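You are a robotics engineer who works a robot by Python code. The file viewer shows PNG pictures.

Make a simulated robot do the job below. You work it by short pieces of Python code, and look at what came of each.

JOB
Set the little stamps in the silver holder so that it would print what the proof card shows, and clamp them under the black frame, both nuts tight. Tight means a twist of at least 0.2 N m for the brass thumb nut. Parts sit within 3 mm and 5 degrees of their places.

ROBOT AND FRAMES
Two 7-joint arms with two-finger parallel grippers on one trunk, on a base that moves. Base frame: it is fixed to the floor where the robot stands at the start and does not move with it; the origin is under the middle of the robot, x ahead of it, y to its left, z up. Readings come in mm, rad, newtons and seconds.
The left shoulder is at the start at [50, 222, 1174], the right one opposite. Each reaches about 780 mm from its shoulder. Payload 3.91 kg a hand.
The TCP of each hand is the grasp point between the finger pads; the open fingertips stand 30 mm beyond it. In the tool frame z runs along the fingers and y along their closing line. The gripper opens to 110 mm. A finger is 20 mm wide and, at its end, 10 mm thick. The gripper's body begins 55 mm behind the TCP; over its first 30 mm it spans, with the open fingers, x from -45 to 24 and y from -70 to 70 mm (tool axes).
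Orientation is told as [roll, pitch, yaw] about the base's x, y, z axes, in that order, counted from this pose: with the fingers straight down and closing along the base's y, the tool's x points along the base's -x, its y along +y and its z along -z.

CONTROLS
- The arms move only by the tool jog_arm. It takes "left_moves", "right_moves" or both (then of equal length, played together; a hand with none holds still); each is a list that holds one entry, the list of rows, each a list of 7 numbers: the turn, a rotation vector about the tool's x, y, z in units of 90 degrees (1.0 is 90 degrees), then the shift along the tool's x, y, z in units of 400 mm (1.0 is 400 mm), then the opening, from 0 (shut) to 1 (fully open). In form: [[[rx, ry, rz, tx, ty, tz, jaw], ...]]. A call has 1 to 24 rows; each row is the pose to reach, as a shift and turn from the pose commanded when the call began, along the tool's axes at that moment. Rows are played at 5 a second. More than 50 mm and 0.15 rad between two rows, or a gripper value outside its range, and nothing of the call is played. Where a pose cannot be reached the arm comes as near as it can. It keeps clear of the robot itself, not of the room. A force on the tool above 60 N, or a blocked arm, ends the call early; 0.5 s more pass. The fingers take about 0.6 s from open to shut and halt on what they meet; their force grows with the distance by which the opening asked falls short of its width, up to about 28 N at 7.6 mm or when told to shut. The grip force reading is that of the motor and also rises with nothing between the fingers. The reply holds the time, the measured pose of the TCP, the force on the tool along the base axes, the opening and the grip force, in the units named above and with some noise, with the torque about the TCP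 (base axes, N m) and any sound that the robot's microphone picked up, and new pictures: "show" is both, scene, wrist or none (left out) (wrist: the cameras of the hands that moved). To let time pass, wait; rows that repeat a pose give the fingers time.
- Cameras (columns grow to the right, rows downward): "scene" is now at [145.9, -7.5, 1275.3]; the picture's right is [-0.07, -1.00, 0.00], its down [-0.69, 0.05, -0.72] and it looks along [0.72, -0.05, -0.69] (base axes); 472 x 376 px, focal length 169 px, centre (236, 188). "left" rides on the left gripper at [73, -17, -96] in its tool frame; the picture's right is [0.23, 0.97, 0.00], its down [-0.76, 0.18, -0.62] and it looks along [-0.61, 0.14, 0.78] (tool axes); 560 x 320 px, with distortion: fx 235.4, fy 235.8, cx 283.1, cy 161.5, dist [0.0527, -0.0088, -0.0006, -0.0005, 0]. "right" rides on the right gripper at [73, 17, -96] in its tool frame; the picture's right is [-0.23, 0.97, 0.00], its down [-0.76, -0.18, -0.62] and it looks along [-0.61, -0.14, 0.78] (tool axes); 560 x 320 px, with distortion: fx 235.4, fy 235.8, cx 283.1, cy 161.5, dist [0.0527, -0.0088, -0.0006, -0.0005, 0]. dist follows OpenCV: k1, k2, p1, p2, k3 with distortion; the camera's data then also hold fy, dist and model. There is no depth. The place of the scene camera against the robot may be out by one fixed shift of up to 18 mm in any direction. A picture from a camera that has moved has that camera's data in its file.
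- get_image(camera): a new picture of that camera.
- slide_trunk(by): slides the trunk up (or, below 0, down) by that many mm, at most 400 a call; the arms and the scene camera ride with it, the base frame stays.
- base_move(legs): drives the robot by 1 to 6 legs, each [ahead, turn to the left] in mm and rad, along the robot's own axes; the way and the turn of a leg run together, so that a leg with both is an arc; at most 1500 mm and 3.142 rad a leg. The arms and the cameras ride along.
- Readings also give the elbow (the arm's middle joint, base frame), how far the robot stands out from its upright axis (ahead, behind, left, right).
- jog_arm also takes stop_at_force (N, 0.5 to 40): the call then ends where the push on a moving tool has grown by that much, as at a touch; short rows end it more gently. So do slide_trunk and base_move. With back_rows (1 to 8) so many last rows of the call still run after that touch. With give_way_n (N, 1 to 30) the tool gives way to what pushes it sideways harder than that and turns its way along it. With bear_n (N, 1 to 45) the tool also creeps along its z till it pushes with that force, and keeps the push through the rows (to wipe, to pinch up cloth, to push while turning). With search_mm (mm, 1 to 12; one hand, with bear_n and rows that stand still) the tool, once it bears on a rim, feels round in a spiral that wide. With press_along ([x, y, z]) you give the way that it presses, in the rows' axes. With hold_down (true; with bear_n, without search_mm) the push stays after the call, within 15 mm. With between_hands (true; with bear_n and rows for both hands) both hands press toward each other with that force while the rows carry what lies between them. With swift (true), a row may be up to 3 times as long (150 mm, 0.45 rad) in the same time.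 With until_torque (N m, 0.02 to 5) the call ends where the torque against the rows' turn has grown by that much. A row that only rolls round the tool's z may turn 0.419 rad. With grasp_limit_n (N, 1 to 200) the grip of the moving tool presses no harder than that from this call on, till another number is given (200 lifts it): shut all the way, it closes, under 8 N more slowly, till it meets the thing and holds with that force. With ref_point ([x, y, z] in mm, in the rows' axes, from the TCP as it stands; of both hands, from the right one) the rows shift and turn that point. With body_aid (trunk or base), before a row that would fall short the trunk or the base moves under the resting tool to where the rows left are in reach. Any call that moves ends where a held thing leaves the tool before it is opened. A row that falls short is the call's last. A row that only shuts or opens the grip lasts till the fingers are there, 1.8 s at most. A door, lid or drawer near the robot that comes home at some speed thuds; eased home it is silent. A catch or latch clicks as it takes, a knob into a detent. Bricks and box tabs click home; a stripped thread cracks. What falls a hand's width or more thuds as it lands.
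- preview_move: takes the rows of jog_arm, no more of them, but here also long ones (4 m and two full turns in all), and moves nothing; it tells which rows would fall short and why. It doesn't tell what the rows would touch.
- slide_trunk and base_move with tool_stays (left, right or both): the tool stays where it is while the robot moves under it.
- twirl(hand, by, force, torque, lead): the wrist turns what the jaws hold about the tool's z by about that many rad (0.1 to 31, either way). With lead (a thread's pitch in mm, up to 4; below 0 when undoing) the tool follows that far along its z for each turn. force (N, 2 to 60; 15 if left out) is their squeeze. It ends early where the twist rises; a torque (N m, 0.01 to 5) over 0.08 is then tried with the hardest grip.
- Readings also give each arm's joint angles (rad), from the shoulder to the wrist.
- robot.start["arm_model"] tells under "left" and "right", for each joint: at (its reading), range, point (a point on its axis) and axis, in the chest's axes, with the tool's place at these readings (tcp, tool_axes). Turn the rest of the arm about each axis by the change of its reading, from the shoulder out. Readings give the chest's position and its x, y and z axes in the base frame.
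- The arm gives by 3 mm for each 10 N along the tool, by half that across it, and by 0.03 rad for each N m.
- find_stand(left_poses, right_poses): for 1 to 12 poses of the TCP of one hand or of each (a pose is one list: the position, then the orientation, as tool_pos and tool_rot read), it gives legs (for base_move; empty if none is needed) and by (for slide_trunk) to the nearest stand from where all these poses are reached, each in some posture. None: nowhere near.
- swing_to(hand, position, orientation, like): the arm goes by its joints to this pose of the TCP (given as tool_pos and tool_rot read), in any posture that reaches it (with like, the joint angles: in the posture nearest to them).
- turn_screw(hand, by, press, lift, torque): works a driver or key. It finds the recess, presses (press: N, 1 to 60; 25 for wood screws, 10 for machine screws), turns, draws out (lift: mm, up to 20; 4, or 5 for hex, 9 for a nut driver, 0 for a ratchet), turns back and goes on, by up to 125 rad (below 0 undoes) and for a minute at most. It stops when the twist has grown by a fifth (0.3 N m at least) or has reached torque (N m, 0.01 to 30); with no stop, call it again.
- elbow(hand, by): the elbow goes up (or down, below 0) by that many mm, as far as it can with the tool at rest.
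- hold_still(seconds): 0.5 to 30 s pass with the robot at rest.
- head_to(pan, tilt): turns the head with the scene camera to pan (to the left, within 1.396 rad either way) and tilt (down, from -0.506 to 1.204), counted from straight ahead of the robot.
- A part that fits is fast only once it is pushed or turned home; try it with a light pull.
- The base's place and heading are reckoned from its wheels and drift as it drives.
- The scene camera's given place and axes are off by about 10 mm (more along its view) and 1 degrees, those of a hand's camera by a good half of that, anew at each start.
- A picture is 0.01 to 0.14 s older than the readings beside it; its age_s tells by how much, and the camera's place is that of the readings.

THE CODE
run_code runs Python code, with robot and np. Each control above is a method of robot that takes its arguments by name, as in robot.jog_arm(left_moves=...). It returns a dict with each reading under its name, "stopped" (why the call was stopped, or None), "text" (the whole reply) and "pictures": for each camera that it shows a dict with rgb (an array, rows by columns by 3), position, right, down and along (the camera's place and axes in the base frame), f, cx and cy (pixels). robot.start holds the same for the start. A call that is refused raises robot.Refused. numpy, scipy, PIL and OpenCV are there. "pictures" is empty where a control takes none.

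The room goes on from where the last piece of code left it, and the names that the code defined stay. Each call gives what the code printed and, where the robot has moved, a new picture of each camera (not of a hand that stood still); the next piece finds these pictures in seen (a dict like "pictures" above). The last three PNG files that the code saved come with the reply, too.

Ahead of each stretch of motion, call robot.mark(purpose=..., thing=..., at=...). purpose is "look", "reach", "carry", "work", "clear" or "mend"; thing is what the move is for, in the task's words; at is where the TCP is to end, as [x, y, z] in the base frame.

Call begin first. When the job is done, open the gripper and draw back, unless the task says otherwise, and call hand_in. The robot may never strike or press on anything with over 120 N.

Request:
begin()

```text
The code runs in /workdir/runs/start0.
t: 0.0
left_tool_pos: [482.4, 197.1, 1164.0]
left_tool_rot: [0.001, 0.0, 0.001]
left_contact_force: [-0.7, -0.7, 0.3]
left_torque: [0.04, 0.01, 0.01]
left_finger_gap: 109.9
left_grip_force: 0.0
left_joint angles: [1.998, 0.644, -1.623, 1.422, -1.258, 1.82, -2.332]
left_elbow: [278.4, 387.2, 1277.9]
right_tool_pos: [348.9, -202.4, 1122.1]
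right_tool_rot: [-0.001, 0.0, -0.002]
right_contact_force: [-0.1, 0.3, 0.5]
right_torque: [0.04, -0.01, 0.0]
right_finger_gap: 109.9
right_grip_force: 0.1
right_joint angles: [1.578, 0.887, -1.063, 2.082, -1.299, 2.011, -1.883]
right_elbow: [251.6, -441.3, 1182.7]
trunk travel left (down, up): [-416.0, 66.0]
robot x, y, heading: [-3.7, -0.1, 0.002]
stands out: [531.0, 293.0, 449.0, 511.0]
chest position: [1.3, -1.0, 1174.1]
chest axes: [[1.0, 0.0, 0.0], [0.0, 1.0, 0.0], [0.0, 0.0, 1.0]]
head pan, tilt: [-0.072, 0.764]
at 0 s; pictures: scene, right, left
```

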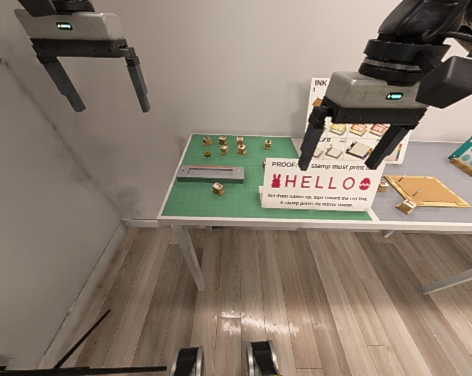

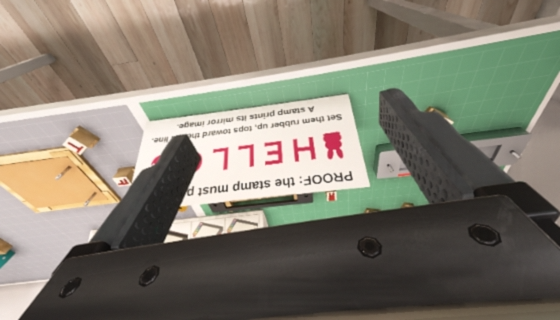

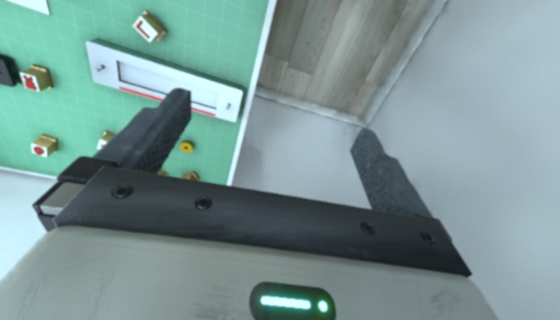

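```python
import numpy as np, cv2
from PIL import Image
S=robot.start
print(S.keys())
for k,p in S['pictures'].items():
    print(k,{a:(b if a!='rgb' else b.shape) for a,b in p.items()})
print(S['arm_model'])
def save(p,name,box=None,sc=3):
    im=p['rgb'] if isinstance(p,dict) else p
    if box: im=im[box[1]:box[3],box[0]:box[2]]
    im=cv2.resize(np.ascontiguousarray(im),None,fx=sc,fy=sc,interpolation=cv2.INTER_CUBIC)
    Image.fromarray(im).save(name)
save(S['pictures']['scene'],'a.png',(150,70,472,240),5)
save(S['pictures']['left'],'b.png',(0,0,300,220),5)
save(S['pictures']['right'],'c.png',(0,40,560,260),3)
```

```text
dict_keys(['stopped', 'text', 't', 'left_tool_pos', 'left_tool_rot', 'left_contact_force', 'left_torque', 'left_finger_gap', 'left_grip_force', 'left_joint angles', 'left_elbow', 'right_tool_pos', 'right_tool_rot', 'right_contact_force', 'right_torque', 'right_finger_gap', 'right_grip_force', 'right_joint angles', 'right_elbow', 'trunk travel left (down, up)', 'robot x, y, heading', 'stands out', 'chest position', 'chest axes', 'head pan, tilt', 'pictures', 'arm_model'])
scene {'position': array([ 145.9,   -7.5, 1275.3]), 'right': array([-0.0706, -0.9975,  0.    ]), 'down': array([-0.6907,  0.0489, -0.7215]), 'along': array([ 0.7197, -0.051 , -0.6924]), 'f': 169.1, 'cx': 236.0, 'cy': 188.0, 'age_s': 0.042, 'rgb': (376, 472, 3)}
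right {'position': array([ 277.5, -185.5, 1217.4]), 'right': array([0.2274, 0.9737, 0.001 ]), 'down': array([ 0.7616, -0.1786,  0.6229]), 'along': array([ 0.6069, -0.1409, -0.7823]), 'f': 235.4, 'cx': 283.1, 'cy': 161.5, 'fy': 235.8, 'dist': array([ 0.0527, -0.0088, -0.0006, -0.0005,  0.    ]), 'model': 'radial', 'age_s': 0.045, 'rgb': (320, 560, 3)}
left {'position': array([ 409.5,  181.3, 1259.8]), 'right': array([-2.298e-01,  9.732e-01,  3.000e-04]), 'down': array([0.7615, 0.1796, 0.6229]), 'along': array([ 0.6061,  0.1434, -0.7824]), 'f': 235.4, 'cx': 283.1, 'cy': 161.5, 'fy': 235.8, 'dist': array([ 0.0527, -0.0088, -0.0006, -0.0005,  0.    ]), 'model': 'radial', 'age_s': 0.034, 'rgb': (320, 560, 3)}
{'left': {'at': [1.9977, 0.6442, -1.62298, 1.42227, -1.25803, 1.82073, -2.33141], 'range': [[-1.15192, 2.96706], [-0.40143, 2.56563], [-2.56563, 2.56563], [0.03491, 2.51327], [-2.86234, 2.86234], [-2.00713, 2.00713], [-3.00197, 3.00197]], 'point': [[50.0, 157.8, 0.0], [50.0, 222.2, 0.0], [115.0, 275.9, 29.6], [277.9, 385.0, 102.5], [352.3, 334.7, 131.3], [483.3, 197.4, 179.8], [483.3, 197.4, 124.8]], 'axis': [[0.0, -1.0, 0.0], [-0.4141, 0.0, 0.9102], [-0.7278, -0.6006, -0.3311], [0.385, 0.0417, -0.922], [-0.669, 0.7008, -0.2477], [0.7234, 0.6904, -0.0004], [0.0001, 0.0005, 1.0]], 'slides': [False, False, False, False, False, False, False], 'tcp': [483.3, 197.3, -10.2], 'tool_axes': [[-1.0, -0.0015, 0.0001], [-0.0015, 1.0, -0.0005], [-0.0001, -0.0005, -1.0]]}, 'right': {'at': [1.5776, 0.88733, -1.06308, 2.08253, -1.298, 2.00992, -1.88408], 'range': [[-1.15192, 2.96706], [-0.40143, 2.56563], [-2.56563, 2.56563], [0.03491, 2.51327], [-2.86234, 2.86234], [-2.00713, 2.00713], [-3.00197, 3.00197]], 'point': [[50.0, -157.8, 0.0], [50.0, -222.2, 0.0], [106.4, -291.5, 0.4], [251.4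, -442.0, 11.1], [294.7, -370.8, 55.2], [349.3, -202.2, 138.6], [349.3, -202.1, 83.6]], 'axis': [[0.0, -1.0, 0.0], [0.0067, 0.0, -1.0], [0.6314, -0.7754, 0.0042], [-0.3829, -0.307, 0.8713], [0.2787, 0.8608, 0.4258], [-0.9514, 0.3081, -0.0002], [0.0005, 0.0006, -1.0]], 'slides': [False, False, False, False, False, False, False], 'tcp': [349.4, -202.1, -51.4], 'tool_axes': [[-1.0, 0.0, -0.0005], [0.0, 1.0, 0.0006], [0.0005, 0.0006, -1.0]]}}
at 0 s; pictures: a.png, b.png, c.png
```

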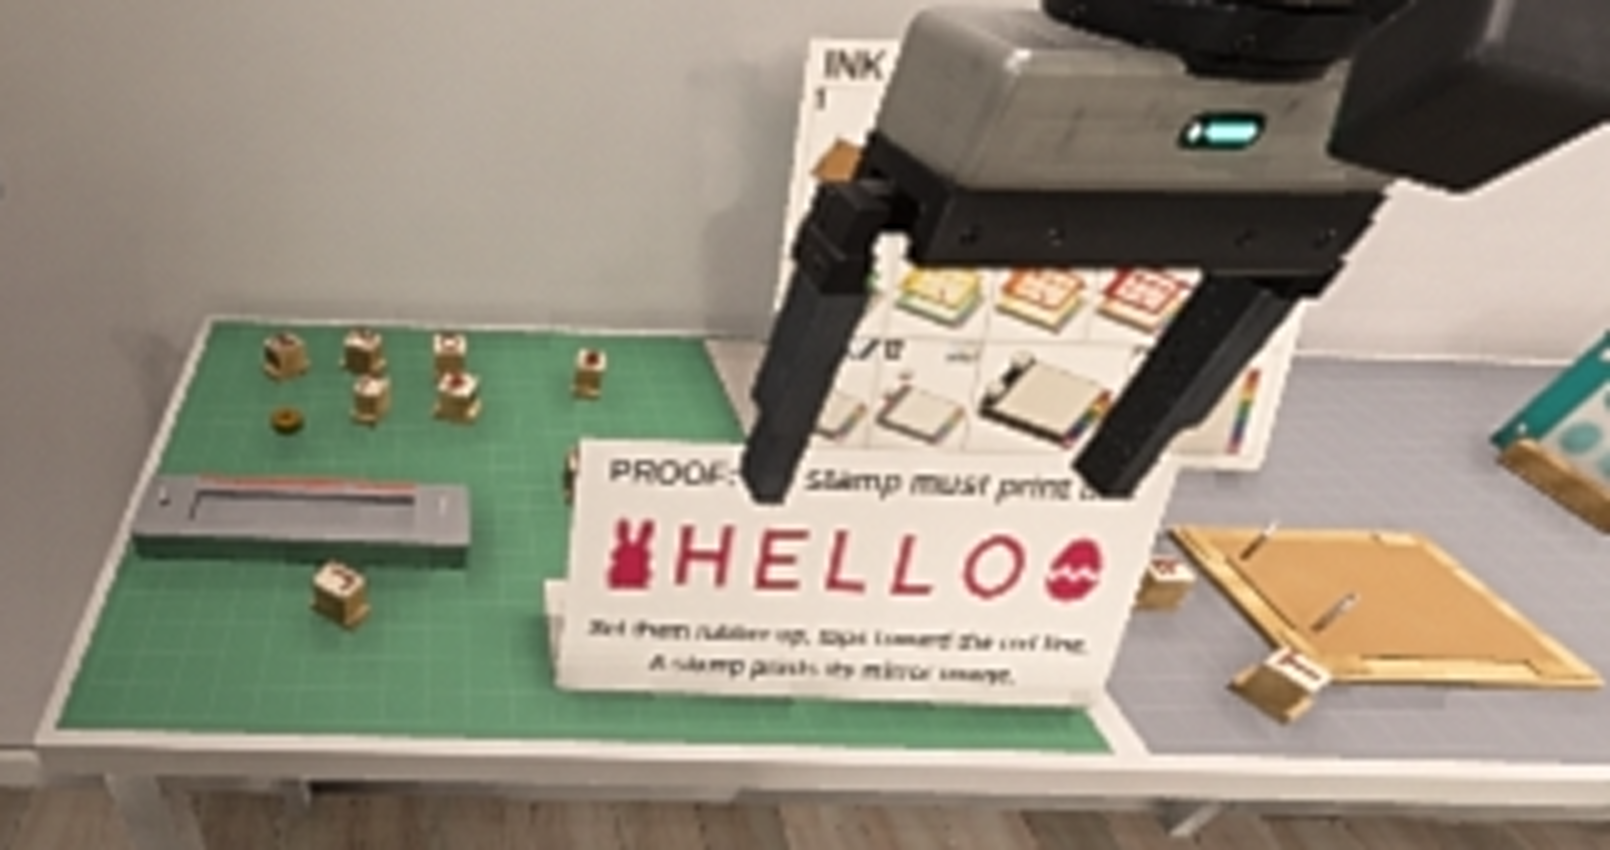

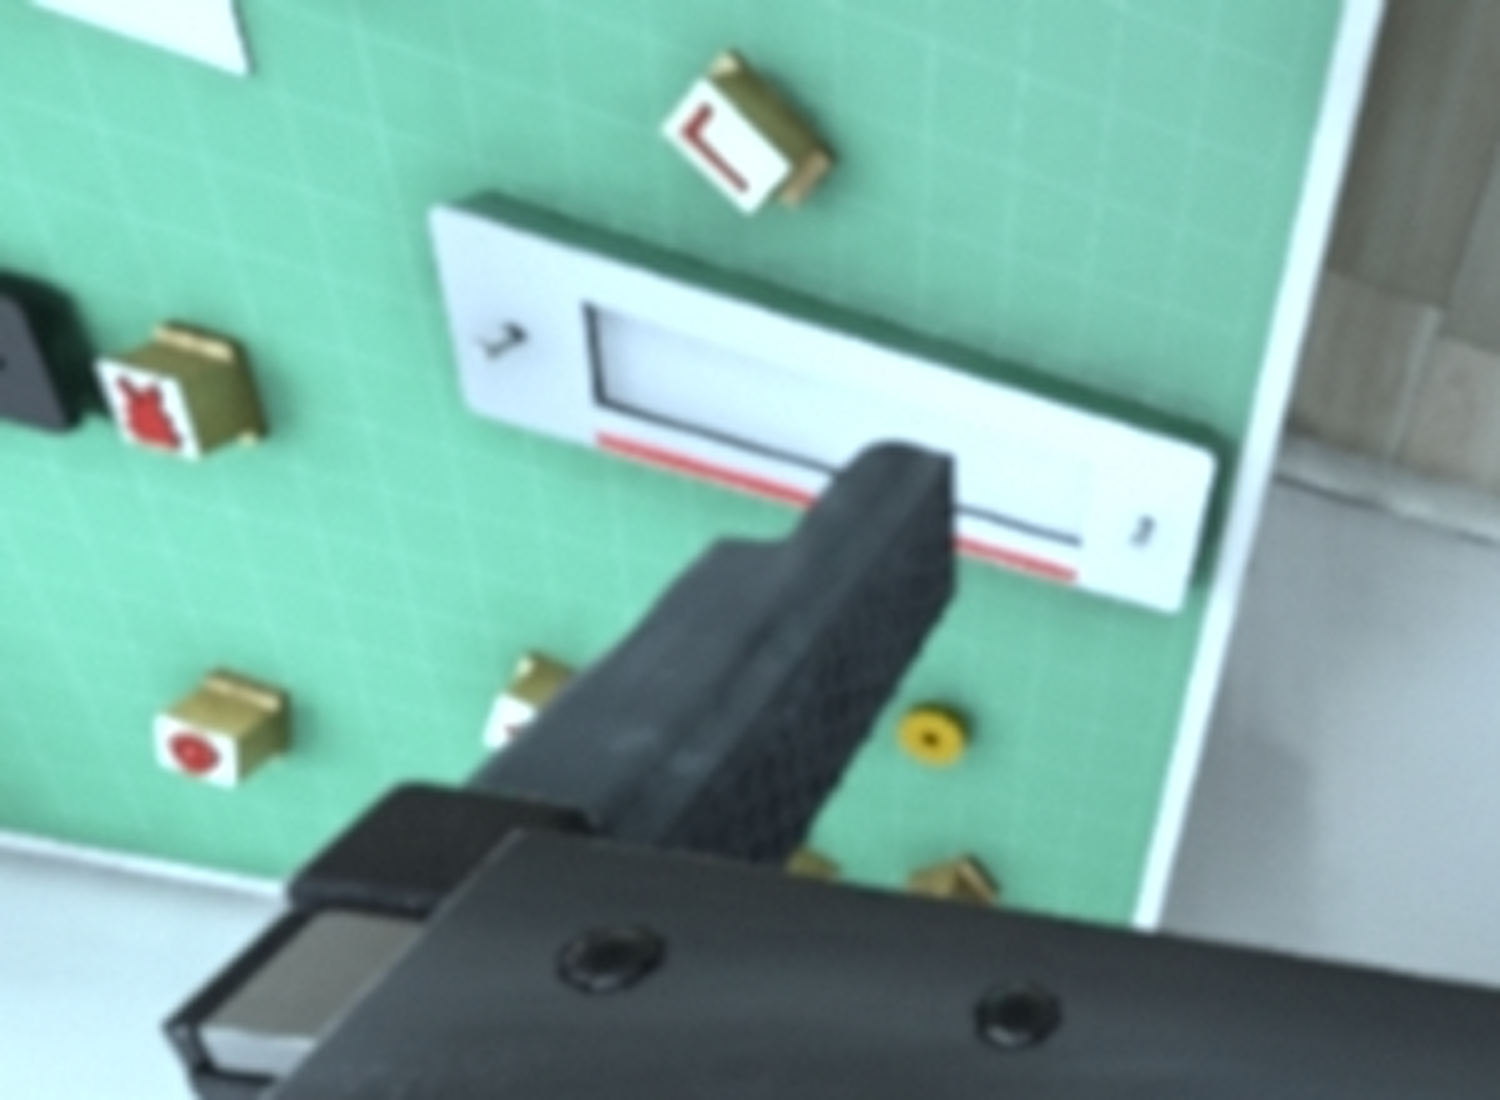

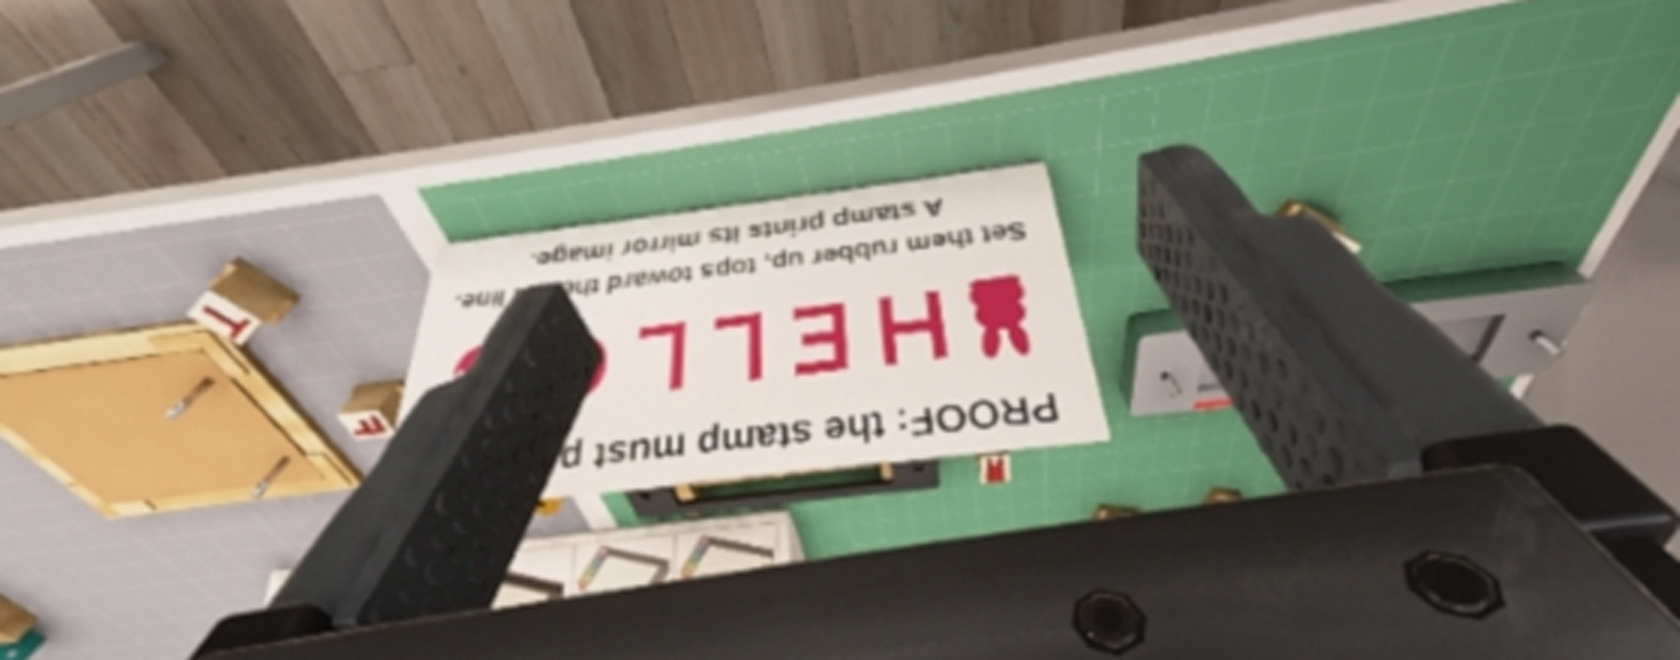

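```python
from scipy.spatial.transform import Rotation as Rot
def ray(p,u,v):
    fx=p['f']; fy=p.get('fy',fx)
    if 'dist' in p and p['dist'] is not None:
        K=np.array([[fx,0,p['cx']],[0,fy,p['cy']],[0,0,1.]])
        x,y=cv2.undistortPoints(np.array([[[u,v]]],float),K,np.array(p['dist'],float))[0,0]
    else: x,y=(u-p['cx'])/fx,(v-p['cy'])/fy
    d=x*np.array(p['right'])+y*np.array(p['down'])+np.array(p['along'])
    return np.array(p['position'],float),d/np.linalg.norm(d)
def onz(p,u,v,z):
    o,d=ray(p,u,v); return o+d*(z-o[2])/d[2]
def tri(*obs):
    A=np.zeros((3,3));b=np.zeros(3);rs=[]
    for p,u,v in obs:
        o,d=ray(p,u,v);M=np.eye(3)-np.outer(d,d);A+=M;b+=M@o;rs.append((o,M))
    X=np.linalg.solve(A,b)
    return X,[np.linalg.norm(M@(X-o)) for o,M in rs]
def proj(p,X):
    X=np.atleast_2d(X)-np.array(p['position'])
    c=np.stack([X@np.array(p['right']),X@np.array(p['down']),X@np.array(p['along'])],1)
    fx=p['f']; fy=p.get('fy',fx)
    K=np.array([[fx,0,p['cx']],[0,fy,p['cy']],[0,0,1.]])
    return cv2.projectPoints(c,np.zeros(3),np.zeros(3),K,np.array(p.get('dist',np.zeros(5)),float))[0][:,0]
np.set_printoptions(precision=2,suppress=True,linewidth=160)
P0=S['pictures']
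sc=lambda x,y:(P0['scene'],(x+.5)/5-.5+150,(y+.5)/5-.5+70)
lf=lambda x,y:(P0['left'],(x+.5)/5-.5,(y+.5)/5-.5)
rt=lambda x,y:(P0['right'],(x+.5)/3-.5,(y+.5)/3-.5+40)
print('L top',tri(sc(338,578),lf(727,145)))
print('nut',tri(sc(287,418),lf(932,738)))
print('egg?',tri(sc(590,358),lf(195,752)))
print('holder near right top',tri(sc(468,541),lf(432,208),rt(1138,338)))
print('holder far right top',tri(sc(468,486),lf(470,412),rt(1132,413)))
print('holder near left top',tri(sc(133,533),lf(1216,455)))
print('holder far left top',tri(sc(163,474),lf(1178,612)))
print('bunny',tri(lf(148,410),rt(995,468)))
print('card bl',tri(sc(557,688),rt(1044,164)))
print('card tl',tri(sc(582,440),rt(1110,440)))
print('T',tri(sc(1298,668),rt(224,320)))
print('F/E',tri(sc(1168,570),rt(367,424)))
print('mat corner',tri(sc(1112,752),rt(418,188)))
```

```text
L top (array([506.87,  27.31, 935.78]), [np.float64(7.716878616568089), np.float64(7.716878616568103)])
nut (array([678.04,  67.23, 935.18]), [np.float64(10.4637303611207), np.float64(10.463730361120794)])
egg? (array([ 744.34, -169.53,  934.28]), [np.float64(12.79848036347338), np.float64(12.798480363473399)])
holder near right top (array([557.36, -68.45, 897.58]), [np.float64(20.715073186252926), np.float64(9.420398730399937), np.float64(15.797950062675547)])
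holder far right top (array([615.1 , -72.83, 899.06]), [np.float64(20.512216443066418), np.float64(9.208482937224296), np.float64(15.011745577381005)])
holder near left top (array([550.5 , 151.22, 942.92]), [np.float64(6.518154887494232), np.float64(6.518154887494236)])
holder far left top (array([603.28, 143.42, 945.27]), [np.float64(10.010118367621587), np.float64(10.010118367621669)])
bunny (array([ 639.81, -169.19,  885.33]), [np.float64(2.8363381895254274), np.float64(2.8363381895253963)])
card bl (array([ 452.59, -113.57,  878.19]), [np.float64(15.859300600459779), np.float64(15.859300600459765)])
card tl (array([ 521.23, -120.94, 1006.81]), [np.float64(12.7894654910233), np.float64(12.789465491022982)])
T (array([ 401.68, -491.64,  943.75]), [np.float64(11.172813987408142), np.float64(11.1728139874083)])
F/E (array([ 474.68, -473.53,  944.36]), [np.float64(11.845216449672872), np.float64(11.845216449672813)])
mat corner (array([ 380.06, -401.74,  902.14]), [np.float64(13.562081988987625), np.float64(13.56208198898775)])
at 0 s; pictures: none, as the robot has not moved
```

```python
print('holder near right top',tri(lf(432,208),rt(1138,338)))
print('holder far right top',tri(lf(470,412),rt(1132,413)))
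print('holder near left top',tri(lf(1216,455),rt(1592,280)))
print('stud R base',tri(lf(520,335),rt(1166,376)))
print('red R',tri(lf(597,438),rt(1195,407)))
from scipy.optimize import least_squares
obs=[[sc(338,578),lf(727,145)],[sc(287,418),lf(932,738)],[sc(590,358),lf(195,752)],[sc(468,541),lf(432,208),rt(1138,338)],[sc(468,486),lf(470,412),rt(1132,413)],[sc(133,533),lf(1216,455)],[sc(163,474),lf(1178,612)],[lf(148,410),rt(995,468)],[sc(557,688),rt(1044,164)],[sc(582,440),rt(1110,440)],[sc(1298,668),rt(224,320)],[sc(1168,570),rt(367,424)],[sc(1112,752),rt(418,188)]]
names='L nut egg hNR hFR hNL hFL bunny cardbl cardtl T F mat'.split()
def adj(p,x):
    q=dict(p);R=Rot.from_rotvec(x[3:]).as_matrix()
    q['position']=np.array(p['position'])+x[:3]
    for k in('right','down','along'):q[k]=R@np.array(p[k])
    return q
def f(x,pr=False):
    m={id(P0[k]):adj(P0[k],x[6*i:6*i+6]) for i,k in enumerate(['scene','left','right'])}
    r=[]
    for n,o in zip(names,obs):
        oo=[(m[id(p)],u,v) for p,u,v in o]
        X,e=tri(*oo)
        if pr: print(n,X,np.array(e))
        for p,u,v in oo: r+=list((proj(p,X)[0]-[u,v])/0.5)
    s=np.array([15]*3+[.017]*3+([4]*3+[.008]*3)*2)
    return np.r_[r,x/s]
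sol=least_squares(f,np.zeros(18));print(sol.x);f(sol.x,True);
```

```text
holder near right top (array([558.23, -75.6 , 877.09]), [np.float64(1.6537144309085334), np.float64(1.6537144309085927)])
holder far right top (array([617.88, -79.07, 879.16]), [np.float64(0.9281765400961304), np.float64(0.9281765400962042)])
holder near left top (array([571.73, 152.  , 882.55]), [np.float64(0.492663920982253), np.float64(0.49266392098255896)])
stud R base (array([589.55, -59.3 , 879.24]), [np.float64(2.0374639492196156), np.float64(2.0374639492195183)])
red R (array([616.87, -41.97, 882.09]), [np.float64(2.1292104057685055), np.float64(2.1292104057685264)])
[-11.72  -6.38  -2.31  -0.02   0.03   0.01   0.3   -0.46   2.04  -0.01  -0.     0.     0.53   0.91  -1.88   0.01  -0.    -0.  ]
L [515.47  12.64 895.89] [0.16 0.16]
nut [713.83  56.36 882.51] [0.76 0.76]
egg [ 774.32 -199.37  896.11] [0.1 0.1]
hNR [556.99 -74.79 884.77] [1.27 0.5  0.96]
hFR [616.11 -79.05 885.91] [0.78 0.58 1.07]
hNL [570.71 150.26 889.98] [0.78 0.78]
hFL [633.49 142.2  888.81] [1.6 1.6]
bunny [ 637.63 -167.74  891.8 ] [0.53 0.53]
cardbl [ 445.28 -118.78  866.12] [0.43 0.43]
cardtl [ 507.54 -125.4  1003.8 ] [0.29 0.29]
T [ 424.92 -569.02  883.97] [0.07 0.07]
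F [ 510.71 -545.53  884.67] [0.18 0.18]
mat [ 385.93 -438.53  861.58] [0.1 0.1]
at 0 s; pictures: none, as the robot has not moved
```

```python
X0=sol.x.copy()
Sc=adj(P0['scene'],X0[:6])
for n,(u,v),z in [('tblNL',(157.5,217.5),862),('tblFL',(191.5,133),862),('tblNR',(471,223),862),('leg',(202,290),0),('leg2',(424,293),0),('corner',(125,222),0),('wall',(38,360),0),('wheelL',(188,348),100),('wheelR',(262,342),100),('stick',(110,311),0)]:
    print(n,onz(Sc,u,v,z))
for x,y in [(285,345),(363,340),(449,342),(371,383),(457,381),(590,358)]:
    print(onz(Sc,*sc(x,y)[1:],890))
save(P0['scene'],'a.png',None,3)
print(robot.find_stand(left_poses=[[800,60,905,0,0,0],[594,100,915,0,0,-1.57],[594,-30,915,0,0,-1.57],[515,13,905,0,0,-0.8]],right_poses=[[774,-199,905,0,0,0],[620,-320,905,0,0,1.57],[594,36,915,0,0,1.57],[594,100,915,0,0,1.57]]))
```

```text
tblNL [425.23 183.91 862.  ]
tblFL [919.21 145.6  862.  ]
tblNR [ 360.93 -727.09  862.  ]
leg [442.77 163.17   0.  ]
leg2 [  337.39 -1315.71     0.  ]
corner [1002.32  864.33    0.  ]
wall [171.64 985.33   0.  ]
wheelL [165.15 199.88 100.  ]
wheelR [ 163.56 -175.53  100.  ]
stick [362.89 710.39   0.  ]
[813.87  63.27 890.  ]
[820.78  -5.08 890.  ]
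[815.35 -81.33 890.  ]
[750.34 -11.18 890.  ]
[751.32 -83.01 890.  ]
[ 784.88 -202.47  890.  ]
{'stopped': None, 'text': 'legs: None\nby: None', 'legs': None, 'by': None, 'pictures': {}}
at 0 s; pictures: scene, a.png
```

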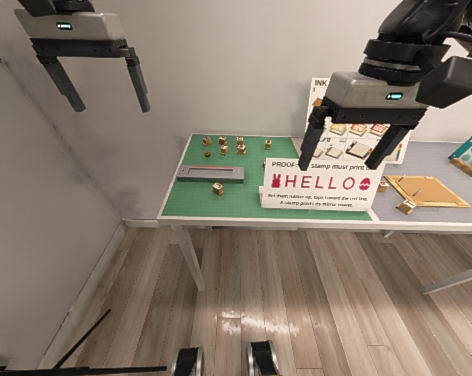

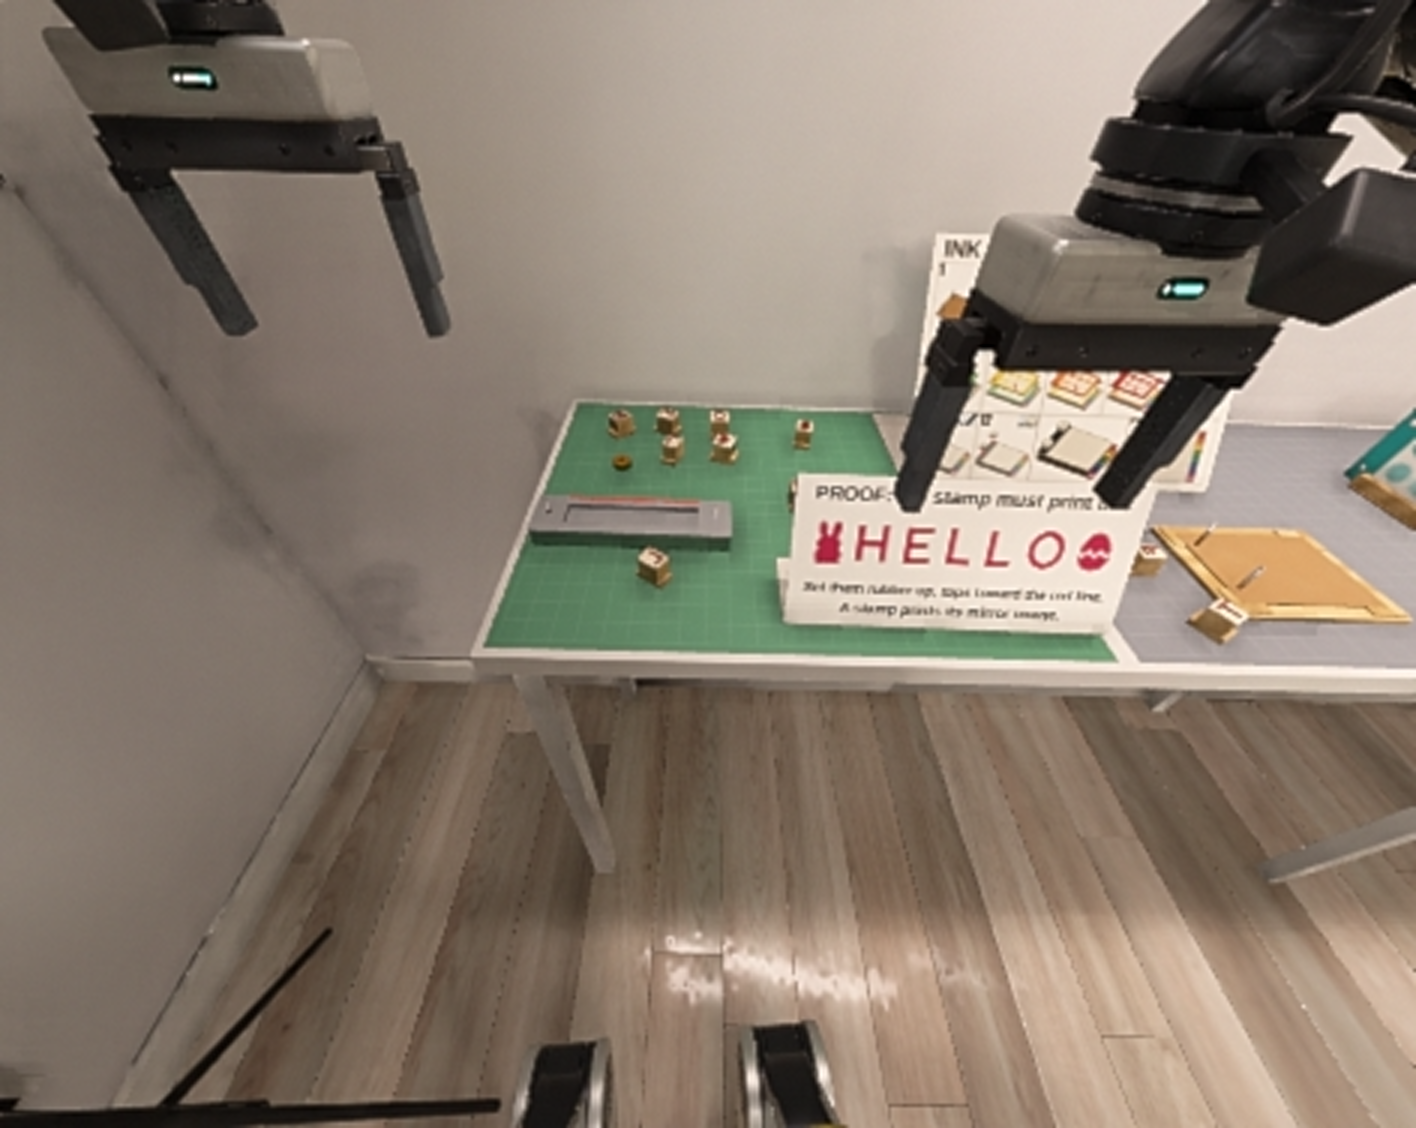

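```python
for L,R_ in [([[820,0,905,0,0,0]],None),([[820,0,905,0,0,0],[815,-81,905,0,0,0],[814,63,905,0,0,0],[594,36,915,0,0,-1.57]],None),([[820,0,905,0,0,0],[815,-81,905,0,0,0],[814,63,905,0,0,0],[594,36,915,0,0,-1.57]],[[620,-320,905,0,0,1.57],[785,-202,905,0,0,0]]),([[820,0,905,0,0,0],[594,36,915,0,0,-1.57]],[[620,-320,905,0,0,1.57],[594,36,915,0,0,1.57]])]:
    kw={'left_poses':L}
    if R_: kw['right_poses']=R_
    print(robot.find_stand(**kw)['text'])
AM=S['arm_model']
def fk(h,q,allp=False):
    m=AM[h];R=np.eye(3);t=np.zeros(3);pts=[]
    for i in range(7):
        p=np.array(m['point'][i]);a=np.array(m['axis'][i]);a=a/np.linalg.norm(a)
        pts.append(R@p+t)
        Ri=Rot.from_rotvec(a*(q[i]-m['at'][i])).as_matrix()
        t=R@(p-Ri@p)+t;R=R@Ri
    P=R@np.array(m['tcp'])+t;A=R@np.array(m['tool_axes']).T
    return (P,A,pts) if allp else (P,A)
R0=np.diag([-1.,1,-1])
def RM(rpy): return Rot.from_euler('xyz',rpy).as_matrix()@R0
for h in AM:
    p=np.array(AM[h]['point']);print(np.linalg.norm(p[3]-p[1]),np.linalg.norm(p[5]-p[3]))
    for e in (0.035,0.3,0.6,1,1.5,2,2.5):
        q=list(AM[h]['at']);q[3]=e;_,_,pp=fk(h,q,True);print(e,np.linalg.norm(pp[5]-pp[1]))
```

```text
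legs: [[0.0, -0.588], [270.4, 0.0], [0.0, 0.065]]
by: -200.0
legs: [[0.0, -0.588], [270.4, 0.0], [0.0, 0.065]]
by: -200.0
legs: [[0.0, -0.464], [335.4, 0.0], [0.0, 0.464]]
by: -200.0
legs: [[0.0, -0.464], [335.4, 0.0], [0.0, 0.464]]
by: -200.0
298.24235111734214 288.7182190302511
0.035 586.2085525924152
0.3 584.9951872934126
0.6 571.257054271386
1 533.0840304363959
1.5 455.7539390257393
2 350.1090649603424
2.5 222.7482577909068
298.3240017162548 288.69482156768936
0.035 586.2654500152308
0.3 585.0553308270652
0.6 571.3196712939177
1 533.1478846279625
1.5 455.8160304438549
2 350.16601156377334
2.5 222.7976588606643
at 0 s; pictures: scene
```

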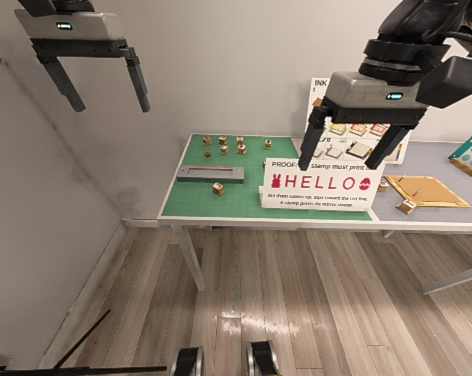

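```python
Rc=adj(P0['right'],X0[12:18]);Lc=adj(P0['left'],X0[6:12])
print('poster BL',onz(Rc,*rt(790,512)[1:],864),'BR',onz(Rc,*rt(270,572)[1:],864),onz(Sc,*sc(1262,470)[1:],864))
for z in (1000,1050,1100,1150): print('TL',onz(Sc,*sc(812,38)[1:],z))
print('frame',onz(Rc,*rt(940,484)[1:],870),onz(Rc,*rt(636,517)[1:],870),'nut2',onz(Rc,*rt(545,508)[1:],870))
robot.mark(purpose='look',thing='table and floor before driving up',at=list(S['left_tool_pos']))
r=robot.head_to(pan=0.0,tilt=1.03)
print(r['text'])
save(r['pictures']['scene'],'a.png',None,3)
```

```text
poster BL [ 680.6  -323.44  864.  ] BR [ 647.3  -738.09  864.  ] [ 640.73 -733.01  864.  ]
TL [1378.86 -593.87 1000.  ]
TL [1150.88 -487.64 1050.  ]
TL [ 922.91 -381.41 1100.  ]
TL [ 694.94 -275.18 1150.  ]
frame [ 670.02 -207.19  870.  ] [ 650.97 -433.77  870.  ] nut2 [ 625.09 -493.07  870.  ]
t: 1.2
left_tool_pos: [482.4, 197.1, 1164.0]
left_tool_rot: [0.001, 0.0, 0.001]
left_contact_force: [0.6, 1.0, 0.9]
left_torque: [0.0, 0.01, 0.0]
left_finger_gap: 109.9
left_grip_force: 0.0
left_joint angles: [1.998, 0.644, -1.623, 1.422, -1.258, 1.82, -2.332]
left_elbow: [278.4, 387.2, 1277.9]
right_tool_pos: [348.9, -202.4, 1122.1]
right_tool_rot: [-0.001, 0.0, -0.002]
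right_contact_force: [-0.3, -0.1, 0.1]
right_torque: [-0.02, -0.02, 0.0]
right_finger_gap: 109.9
right_grip_force: 0.0
right_joint angles: [1.578, 0.887, -1.063, 2.082, -1.299, 2.011, -1.883]
right_elbow: [251.6, -441.3, 1182.7]
trunk travel left (down, up): [-416.0, 66.0]
robot x, y, heading: [-3.7, -0.1, 0.002]
stands out: [531.0, 293.0, 449.0, 511.0]
chest position: [1.3, -1.0, 1174.1]
chest axes: [[1.0, 0.0, 0.0], [0.0, 1.0, 0.0], [0.0, 0.0, 1.0]]
head pan, tilt: [0.002, 1.028]
at 1 s; pictures: scene, a.png
```

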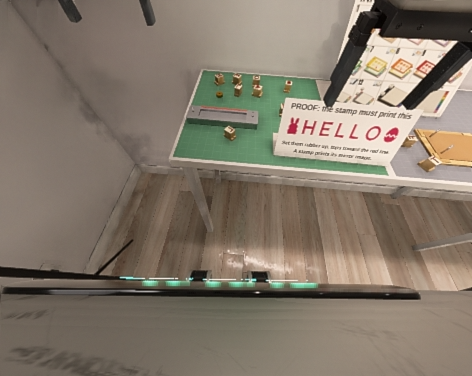

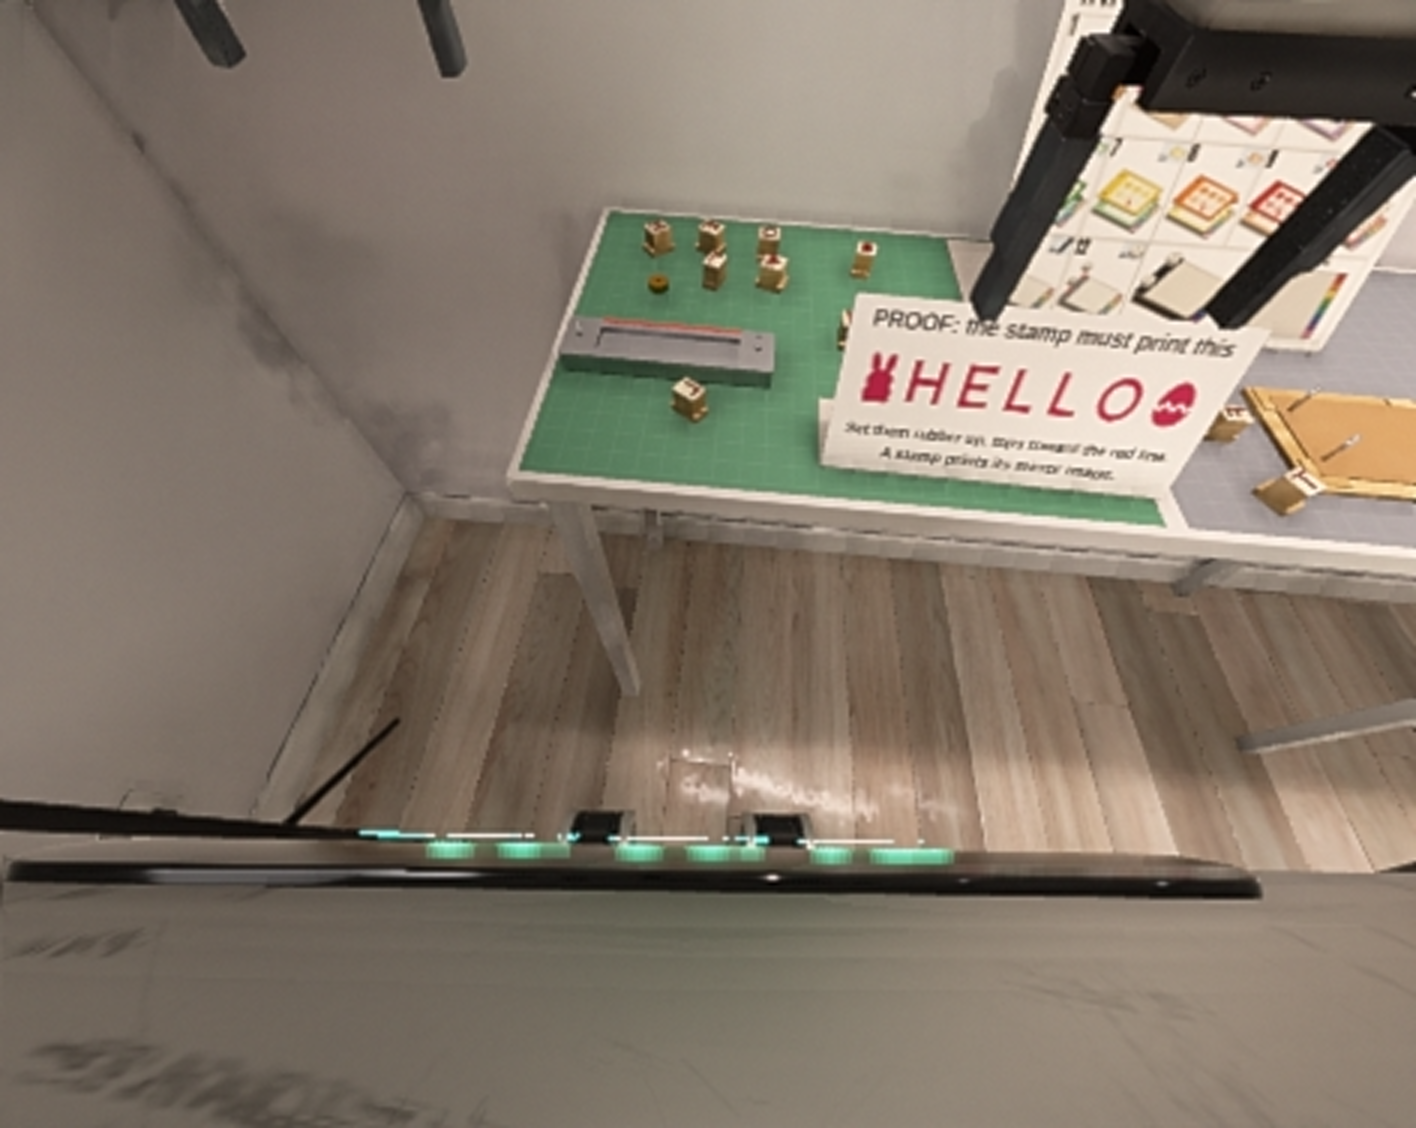

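```python
P1=r['pictures']['scene']
def ik(h,P,A,q0,w=0.02):
    rg=np.array(AM[h]['range']);mid=rg.mean(1);hw=(rg[:,1]-rg[:,0])/2
    def f(q):
        p,a=fk(h,q)
        return np.r_[(p-P)/10,Rot.from_matrix(a@A.T).as_rotvec()*30,w*((q-mid)/hw)**3*10]
    s=least_squares(f,np.clip(q0,rg[:,0]+1e-3,rg[:,1]-1e-3),bounds=(rg[:,0],rg[:,1]),max_nfev=40)
    p,a,pts=fk(h,s.x,True)
    return s.x,np.linalg.norm(p-P),np.linalg.norm(Rot.from_matrix(a@A.T).as_rotvec()),pts[3]
def test(stand,zc,h,pos,yaw,q0=None):
    Rb=Rot.from_euler('z',stand[2]).as_matrix();c=np.array([stand[0],stand[1],zc])
    q0=np.array(AM[h]['at']) if q0 is None else q0
    q0=q0.copy(); q0[6]+= (yaw if h=='left' else -yaw)
    q,e,er,el=ik(h,Rb.T@(np.array(pos)-c),Rb.T@RM([0,0,yaw]),q0)
    return q,round(e,1),round(er,3),(Rb@el+c).round()
for stand,zc in [((235,-150,-0.07),1174),((235,-130,-0.07),1230)]:
    print(stand,zc)
    for h,pos,yaw in [('left',(820,-5,905),1.5),('left',(815,-81,905),1.5),('left',(785,-202,905),1.5),('left',(515,13,905),1.5),('left',(594,36,915),1.5),('left',(594,36,1000),1.5),('left',(600,130,915),1.5),('left',(630,-320,905),1.5),('right',(594,36,915),-1.6),('right',(598,100,915),-1.6),('right',(515,13,905),-1.6),('right',(785,-202,905),-1.6),('right',(625,-493,905),-1.6),('right',(511,-545,905),-1.6),('right',(511,-545,1060),-1.6)]:
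        print(h,pos,*test(stand,zc,h,pos,yaw))
```

```text
(235, -150, -0.07) 1174
left (820, -5, 905) [ 1.48  0.43 -1.69  1.02 -1.56  1.39 -0.98] 0.0 0.0 [ 585.  154. 1146.]
left (815, -81, 905) [ 1.48  0.24 -1.7   0.93 -1.56  1.4  -0.88] 0.0 0.0 [ 595.  100. 1144.]
left (785, -202, 905) [ 1.46 -0.07 -1.67  0.74 -1.58  1.42 -0.75] 0.0 0.0 [ 590.    7. 1138.]
left (515, 13, 905) [ 1.37  1.01 -1.73  2.45 -1.89  1.45 -0.1 ] 0.0 0.0 [ 487.  297. 1136.]
left (594, 36, 915) [ 1.44  1.03 -1.69  2.19 -1.76  1.43 -0.39] 0.0 0.0 [ 486.  300. 1150.]
left (594, 36, 1000) [ 1.77  1.04 -1.73  2.22 -1.49  1.52 -0.4 ] 0.0 0.0 [ 483.  302. 1204.]
left (600, 130, 915) [ 1.26  1.31 -1.48  2.15 -1.75  1.44 -0.73] 0.0 0.0 [ 411.  344. 1147.]
left (630, -320, 905) [ 1.46 -0.23 -1.71  1.14 -1.62  1.42 -0.19] 0.0 0.0 [ 576.  -40. 1139.]
right (594, 36, 915) [ 1.34 -0.4  -1.57  1.12 -1.8   1.54 -0.09] 8.4 0.018 [ 537. -259. 1114.]
right (598, 100, 915) [ 1.34 -0.4  -1.57  1.14 -1.81  1.45 -0.07] 54.0 0.113 [ 537. -259. 1112.]
right (515, 13, 905) [ 1.42 -0.36 -1.72  1.44 -1.7   1.45  0.21] 0.0 0.0 [ 546. -272. 1131.]
right (785, -202, 905) [ 1.47  0.03 -1.69  0.85 -1.57  1.41 -0.78] 0.0 0.0 [ 566. -384. 1141.]
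right (625, -493, 905) [ 1.3   1.15 -1.5   1.86 -1.73  1.43 -0.9 ] 0.0 0.0 [ 385. -648. 1138.]
right (511, -545, 905) [-0.01  1.62 -0.32  2.18 -1.72  1.27 -0.98] 0.0 0.0 [ 267. -673. 1182.]
right (511, -545, 1060) [ 0.28  1.84 -0.14  2.19 -1.27  1.54 -1.06] 0.2 0.0 [ 247. -662. 1253.]
(235, -130, -0.07) 1230
left (820, -5, 905) [ 1.35  0.34 -1.65  0.9  -1.64  1.32 -0.99] 0.0 0.0 [ 586.  148. 1167.]
left (815, -81, 905) [ 1.35  0.13 -1.65  0.76 -1.64  1.34 -0.92] 0.0 0.0 [ 591.   88. 1163.]
left (785, -202, 905) [ 1.32 -0.24 -1.62  0.43 -1.69  1.36 -0.88] 0.1 0.0 [ 568.  -22. 1158.]
left (515, 13, 905) [ 1.19  0.9  -1.75  2.34 -2.08  1.41 -0.06] 0.0 0.0 [ 500.  296. 1151.]
left (594, 36, 915) [ 1.27  0.93 -1.69  2.11 -1.91  1.36 -0.34] 0.0 0.0 [ 501.  301. 1171.]
left (594, 36, 1000) [ 1.58  0.96 -1.73  2.2  -1.66  1.44 -0.33] 0.0 0.0 [ 503.  307. 1228.]
left (600, 130, 915) [ 1.11  1.21 -1.5   2.1  -1.9   1.34 -0.66] 0.0 0.0 [ 429.  352. 1176.]
left (630, -320, 905) [ 1.28 -0.34 -1.69  0.93 -1.78  1.39 -0.27] 0.0 0.0 [ 554.  -47. 1150.]
right (594, 36, 915) [ 1.28 -0.39 -1.7   1.08 -1.8   1.43 -0.12] 0.0 0.0 [ 534. -243. 1150.]
right (598, 100, 915) [ 1.17 -0.4  -1.57  1.08 -1.98  1.45 -0.13] 41.6 0.087 [ 523. -238. 1125.]
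right (515, 13, 905) [ 1.25 -0.29 -1.77  1.46 -1.87  1.44  0.18] 0.0 0.0 [ 540. -271. 1138.]
right (785, -202, 905) [ 1.35  0.05 -1.67  0.8  -1.66  1.34 -0.83] 0.0 0.0 [ 560. -369. 1162.]
right (625, -493, 905) [ 1.17  1.14 -1.51  1.76 -1.8   1.3  -0.97] 0.0 0.0 [ 382. -626. 1176.]
right (511, -545, 905) [ 0.44  1.54 -0.92  2.06 -1.84  1.17 -1.05] 0.0 0.0 [ 270. -653. 1212.]
right (511, -545, 1060) [ 0.29  1.85 -0.38  2.17 -1.39  1.36 -1.12] 0.0 0.0 [ 245. -642. 1307.]
at 1 s; pictures: none, as the robot has not moved
```

```python
save(P0['right'],'c.png',(50,120,150,200),10)
robot.mark(purpose='reach',thing='stamps and silver holder (drive up to the table)',at=[722,57,1164])
r=robot.base_move(legs=[[40,-0.7],[168,0],[50,0.7],[32,0]])
print(r['text'])
V={}
for k in ('scene','left','right'):
    V[k]=robot.get_image(camera=k)['pictures'][k]
P2=V
save(V['left'],'a.png',None,3);save(V['right'],'b.png',None,3)
```

```text
t: 7.3
left_tool_pos: [727.6, 51.4, 1162.5]
left_tool_rot: [0.001, 0.001, -0.01]
left_contact_force: [0.1, 0.4, 0.7]
left_torque: [-0.05, -0.01, 0.02]
left_finger_gap: 109.9
left_grip_force: 0.1
left_joint angles: [1.997, 0.644, -1.621, 1.424, -1.26, 1.822, -2.33]
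left_elbow: [522.2, 243.1, 1276.8]
right_tool_pos: [587.9, -346.4, 1122.5]
right_tool_rot: [0.0, 0.0, -0.012]
right_contact_force: [0.0, 0.1, 0.5]
right_torque: [-0.02, 0.0, -0.04]
right_finger_gap: 109.9
right_grip_force: 0.1
right_joint angles: [1.576, 0.887, -1.061, 2.084, -1.299, 2.011, -1.883]
right_elbow: [487.5, -588.1, 1182.2]
trunk travel left (down, up): [-416.0, 66.0]
robot x, y, heading: [239.8, -142.1, -0.014]
stands out: [531.0, 293.0, 449.0, 511.0]
chest position: [241.9, -142.2, 1173.7]
chest axes: [[0.9999, -0.0115, 0.0004], [0.0115, 0.9999, 0.0], [-0.0004, 0.0, 1.0]]
head pan, tilt: [0.002, 1.028]
at 7 s; pictures: scene, right, left, c.png, a.png, b.png
```

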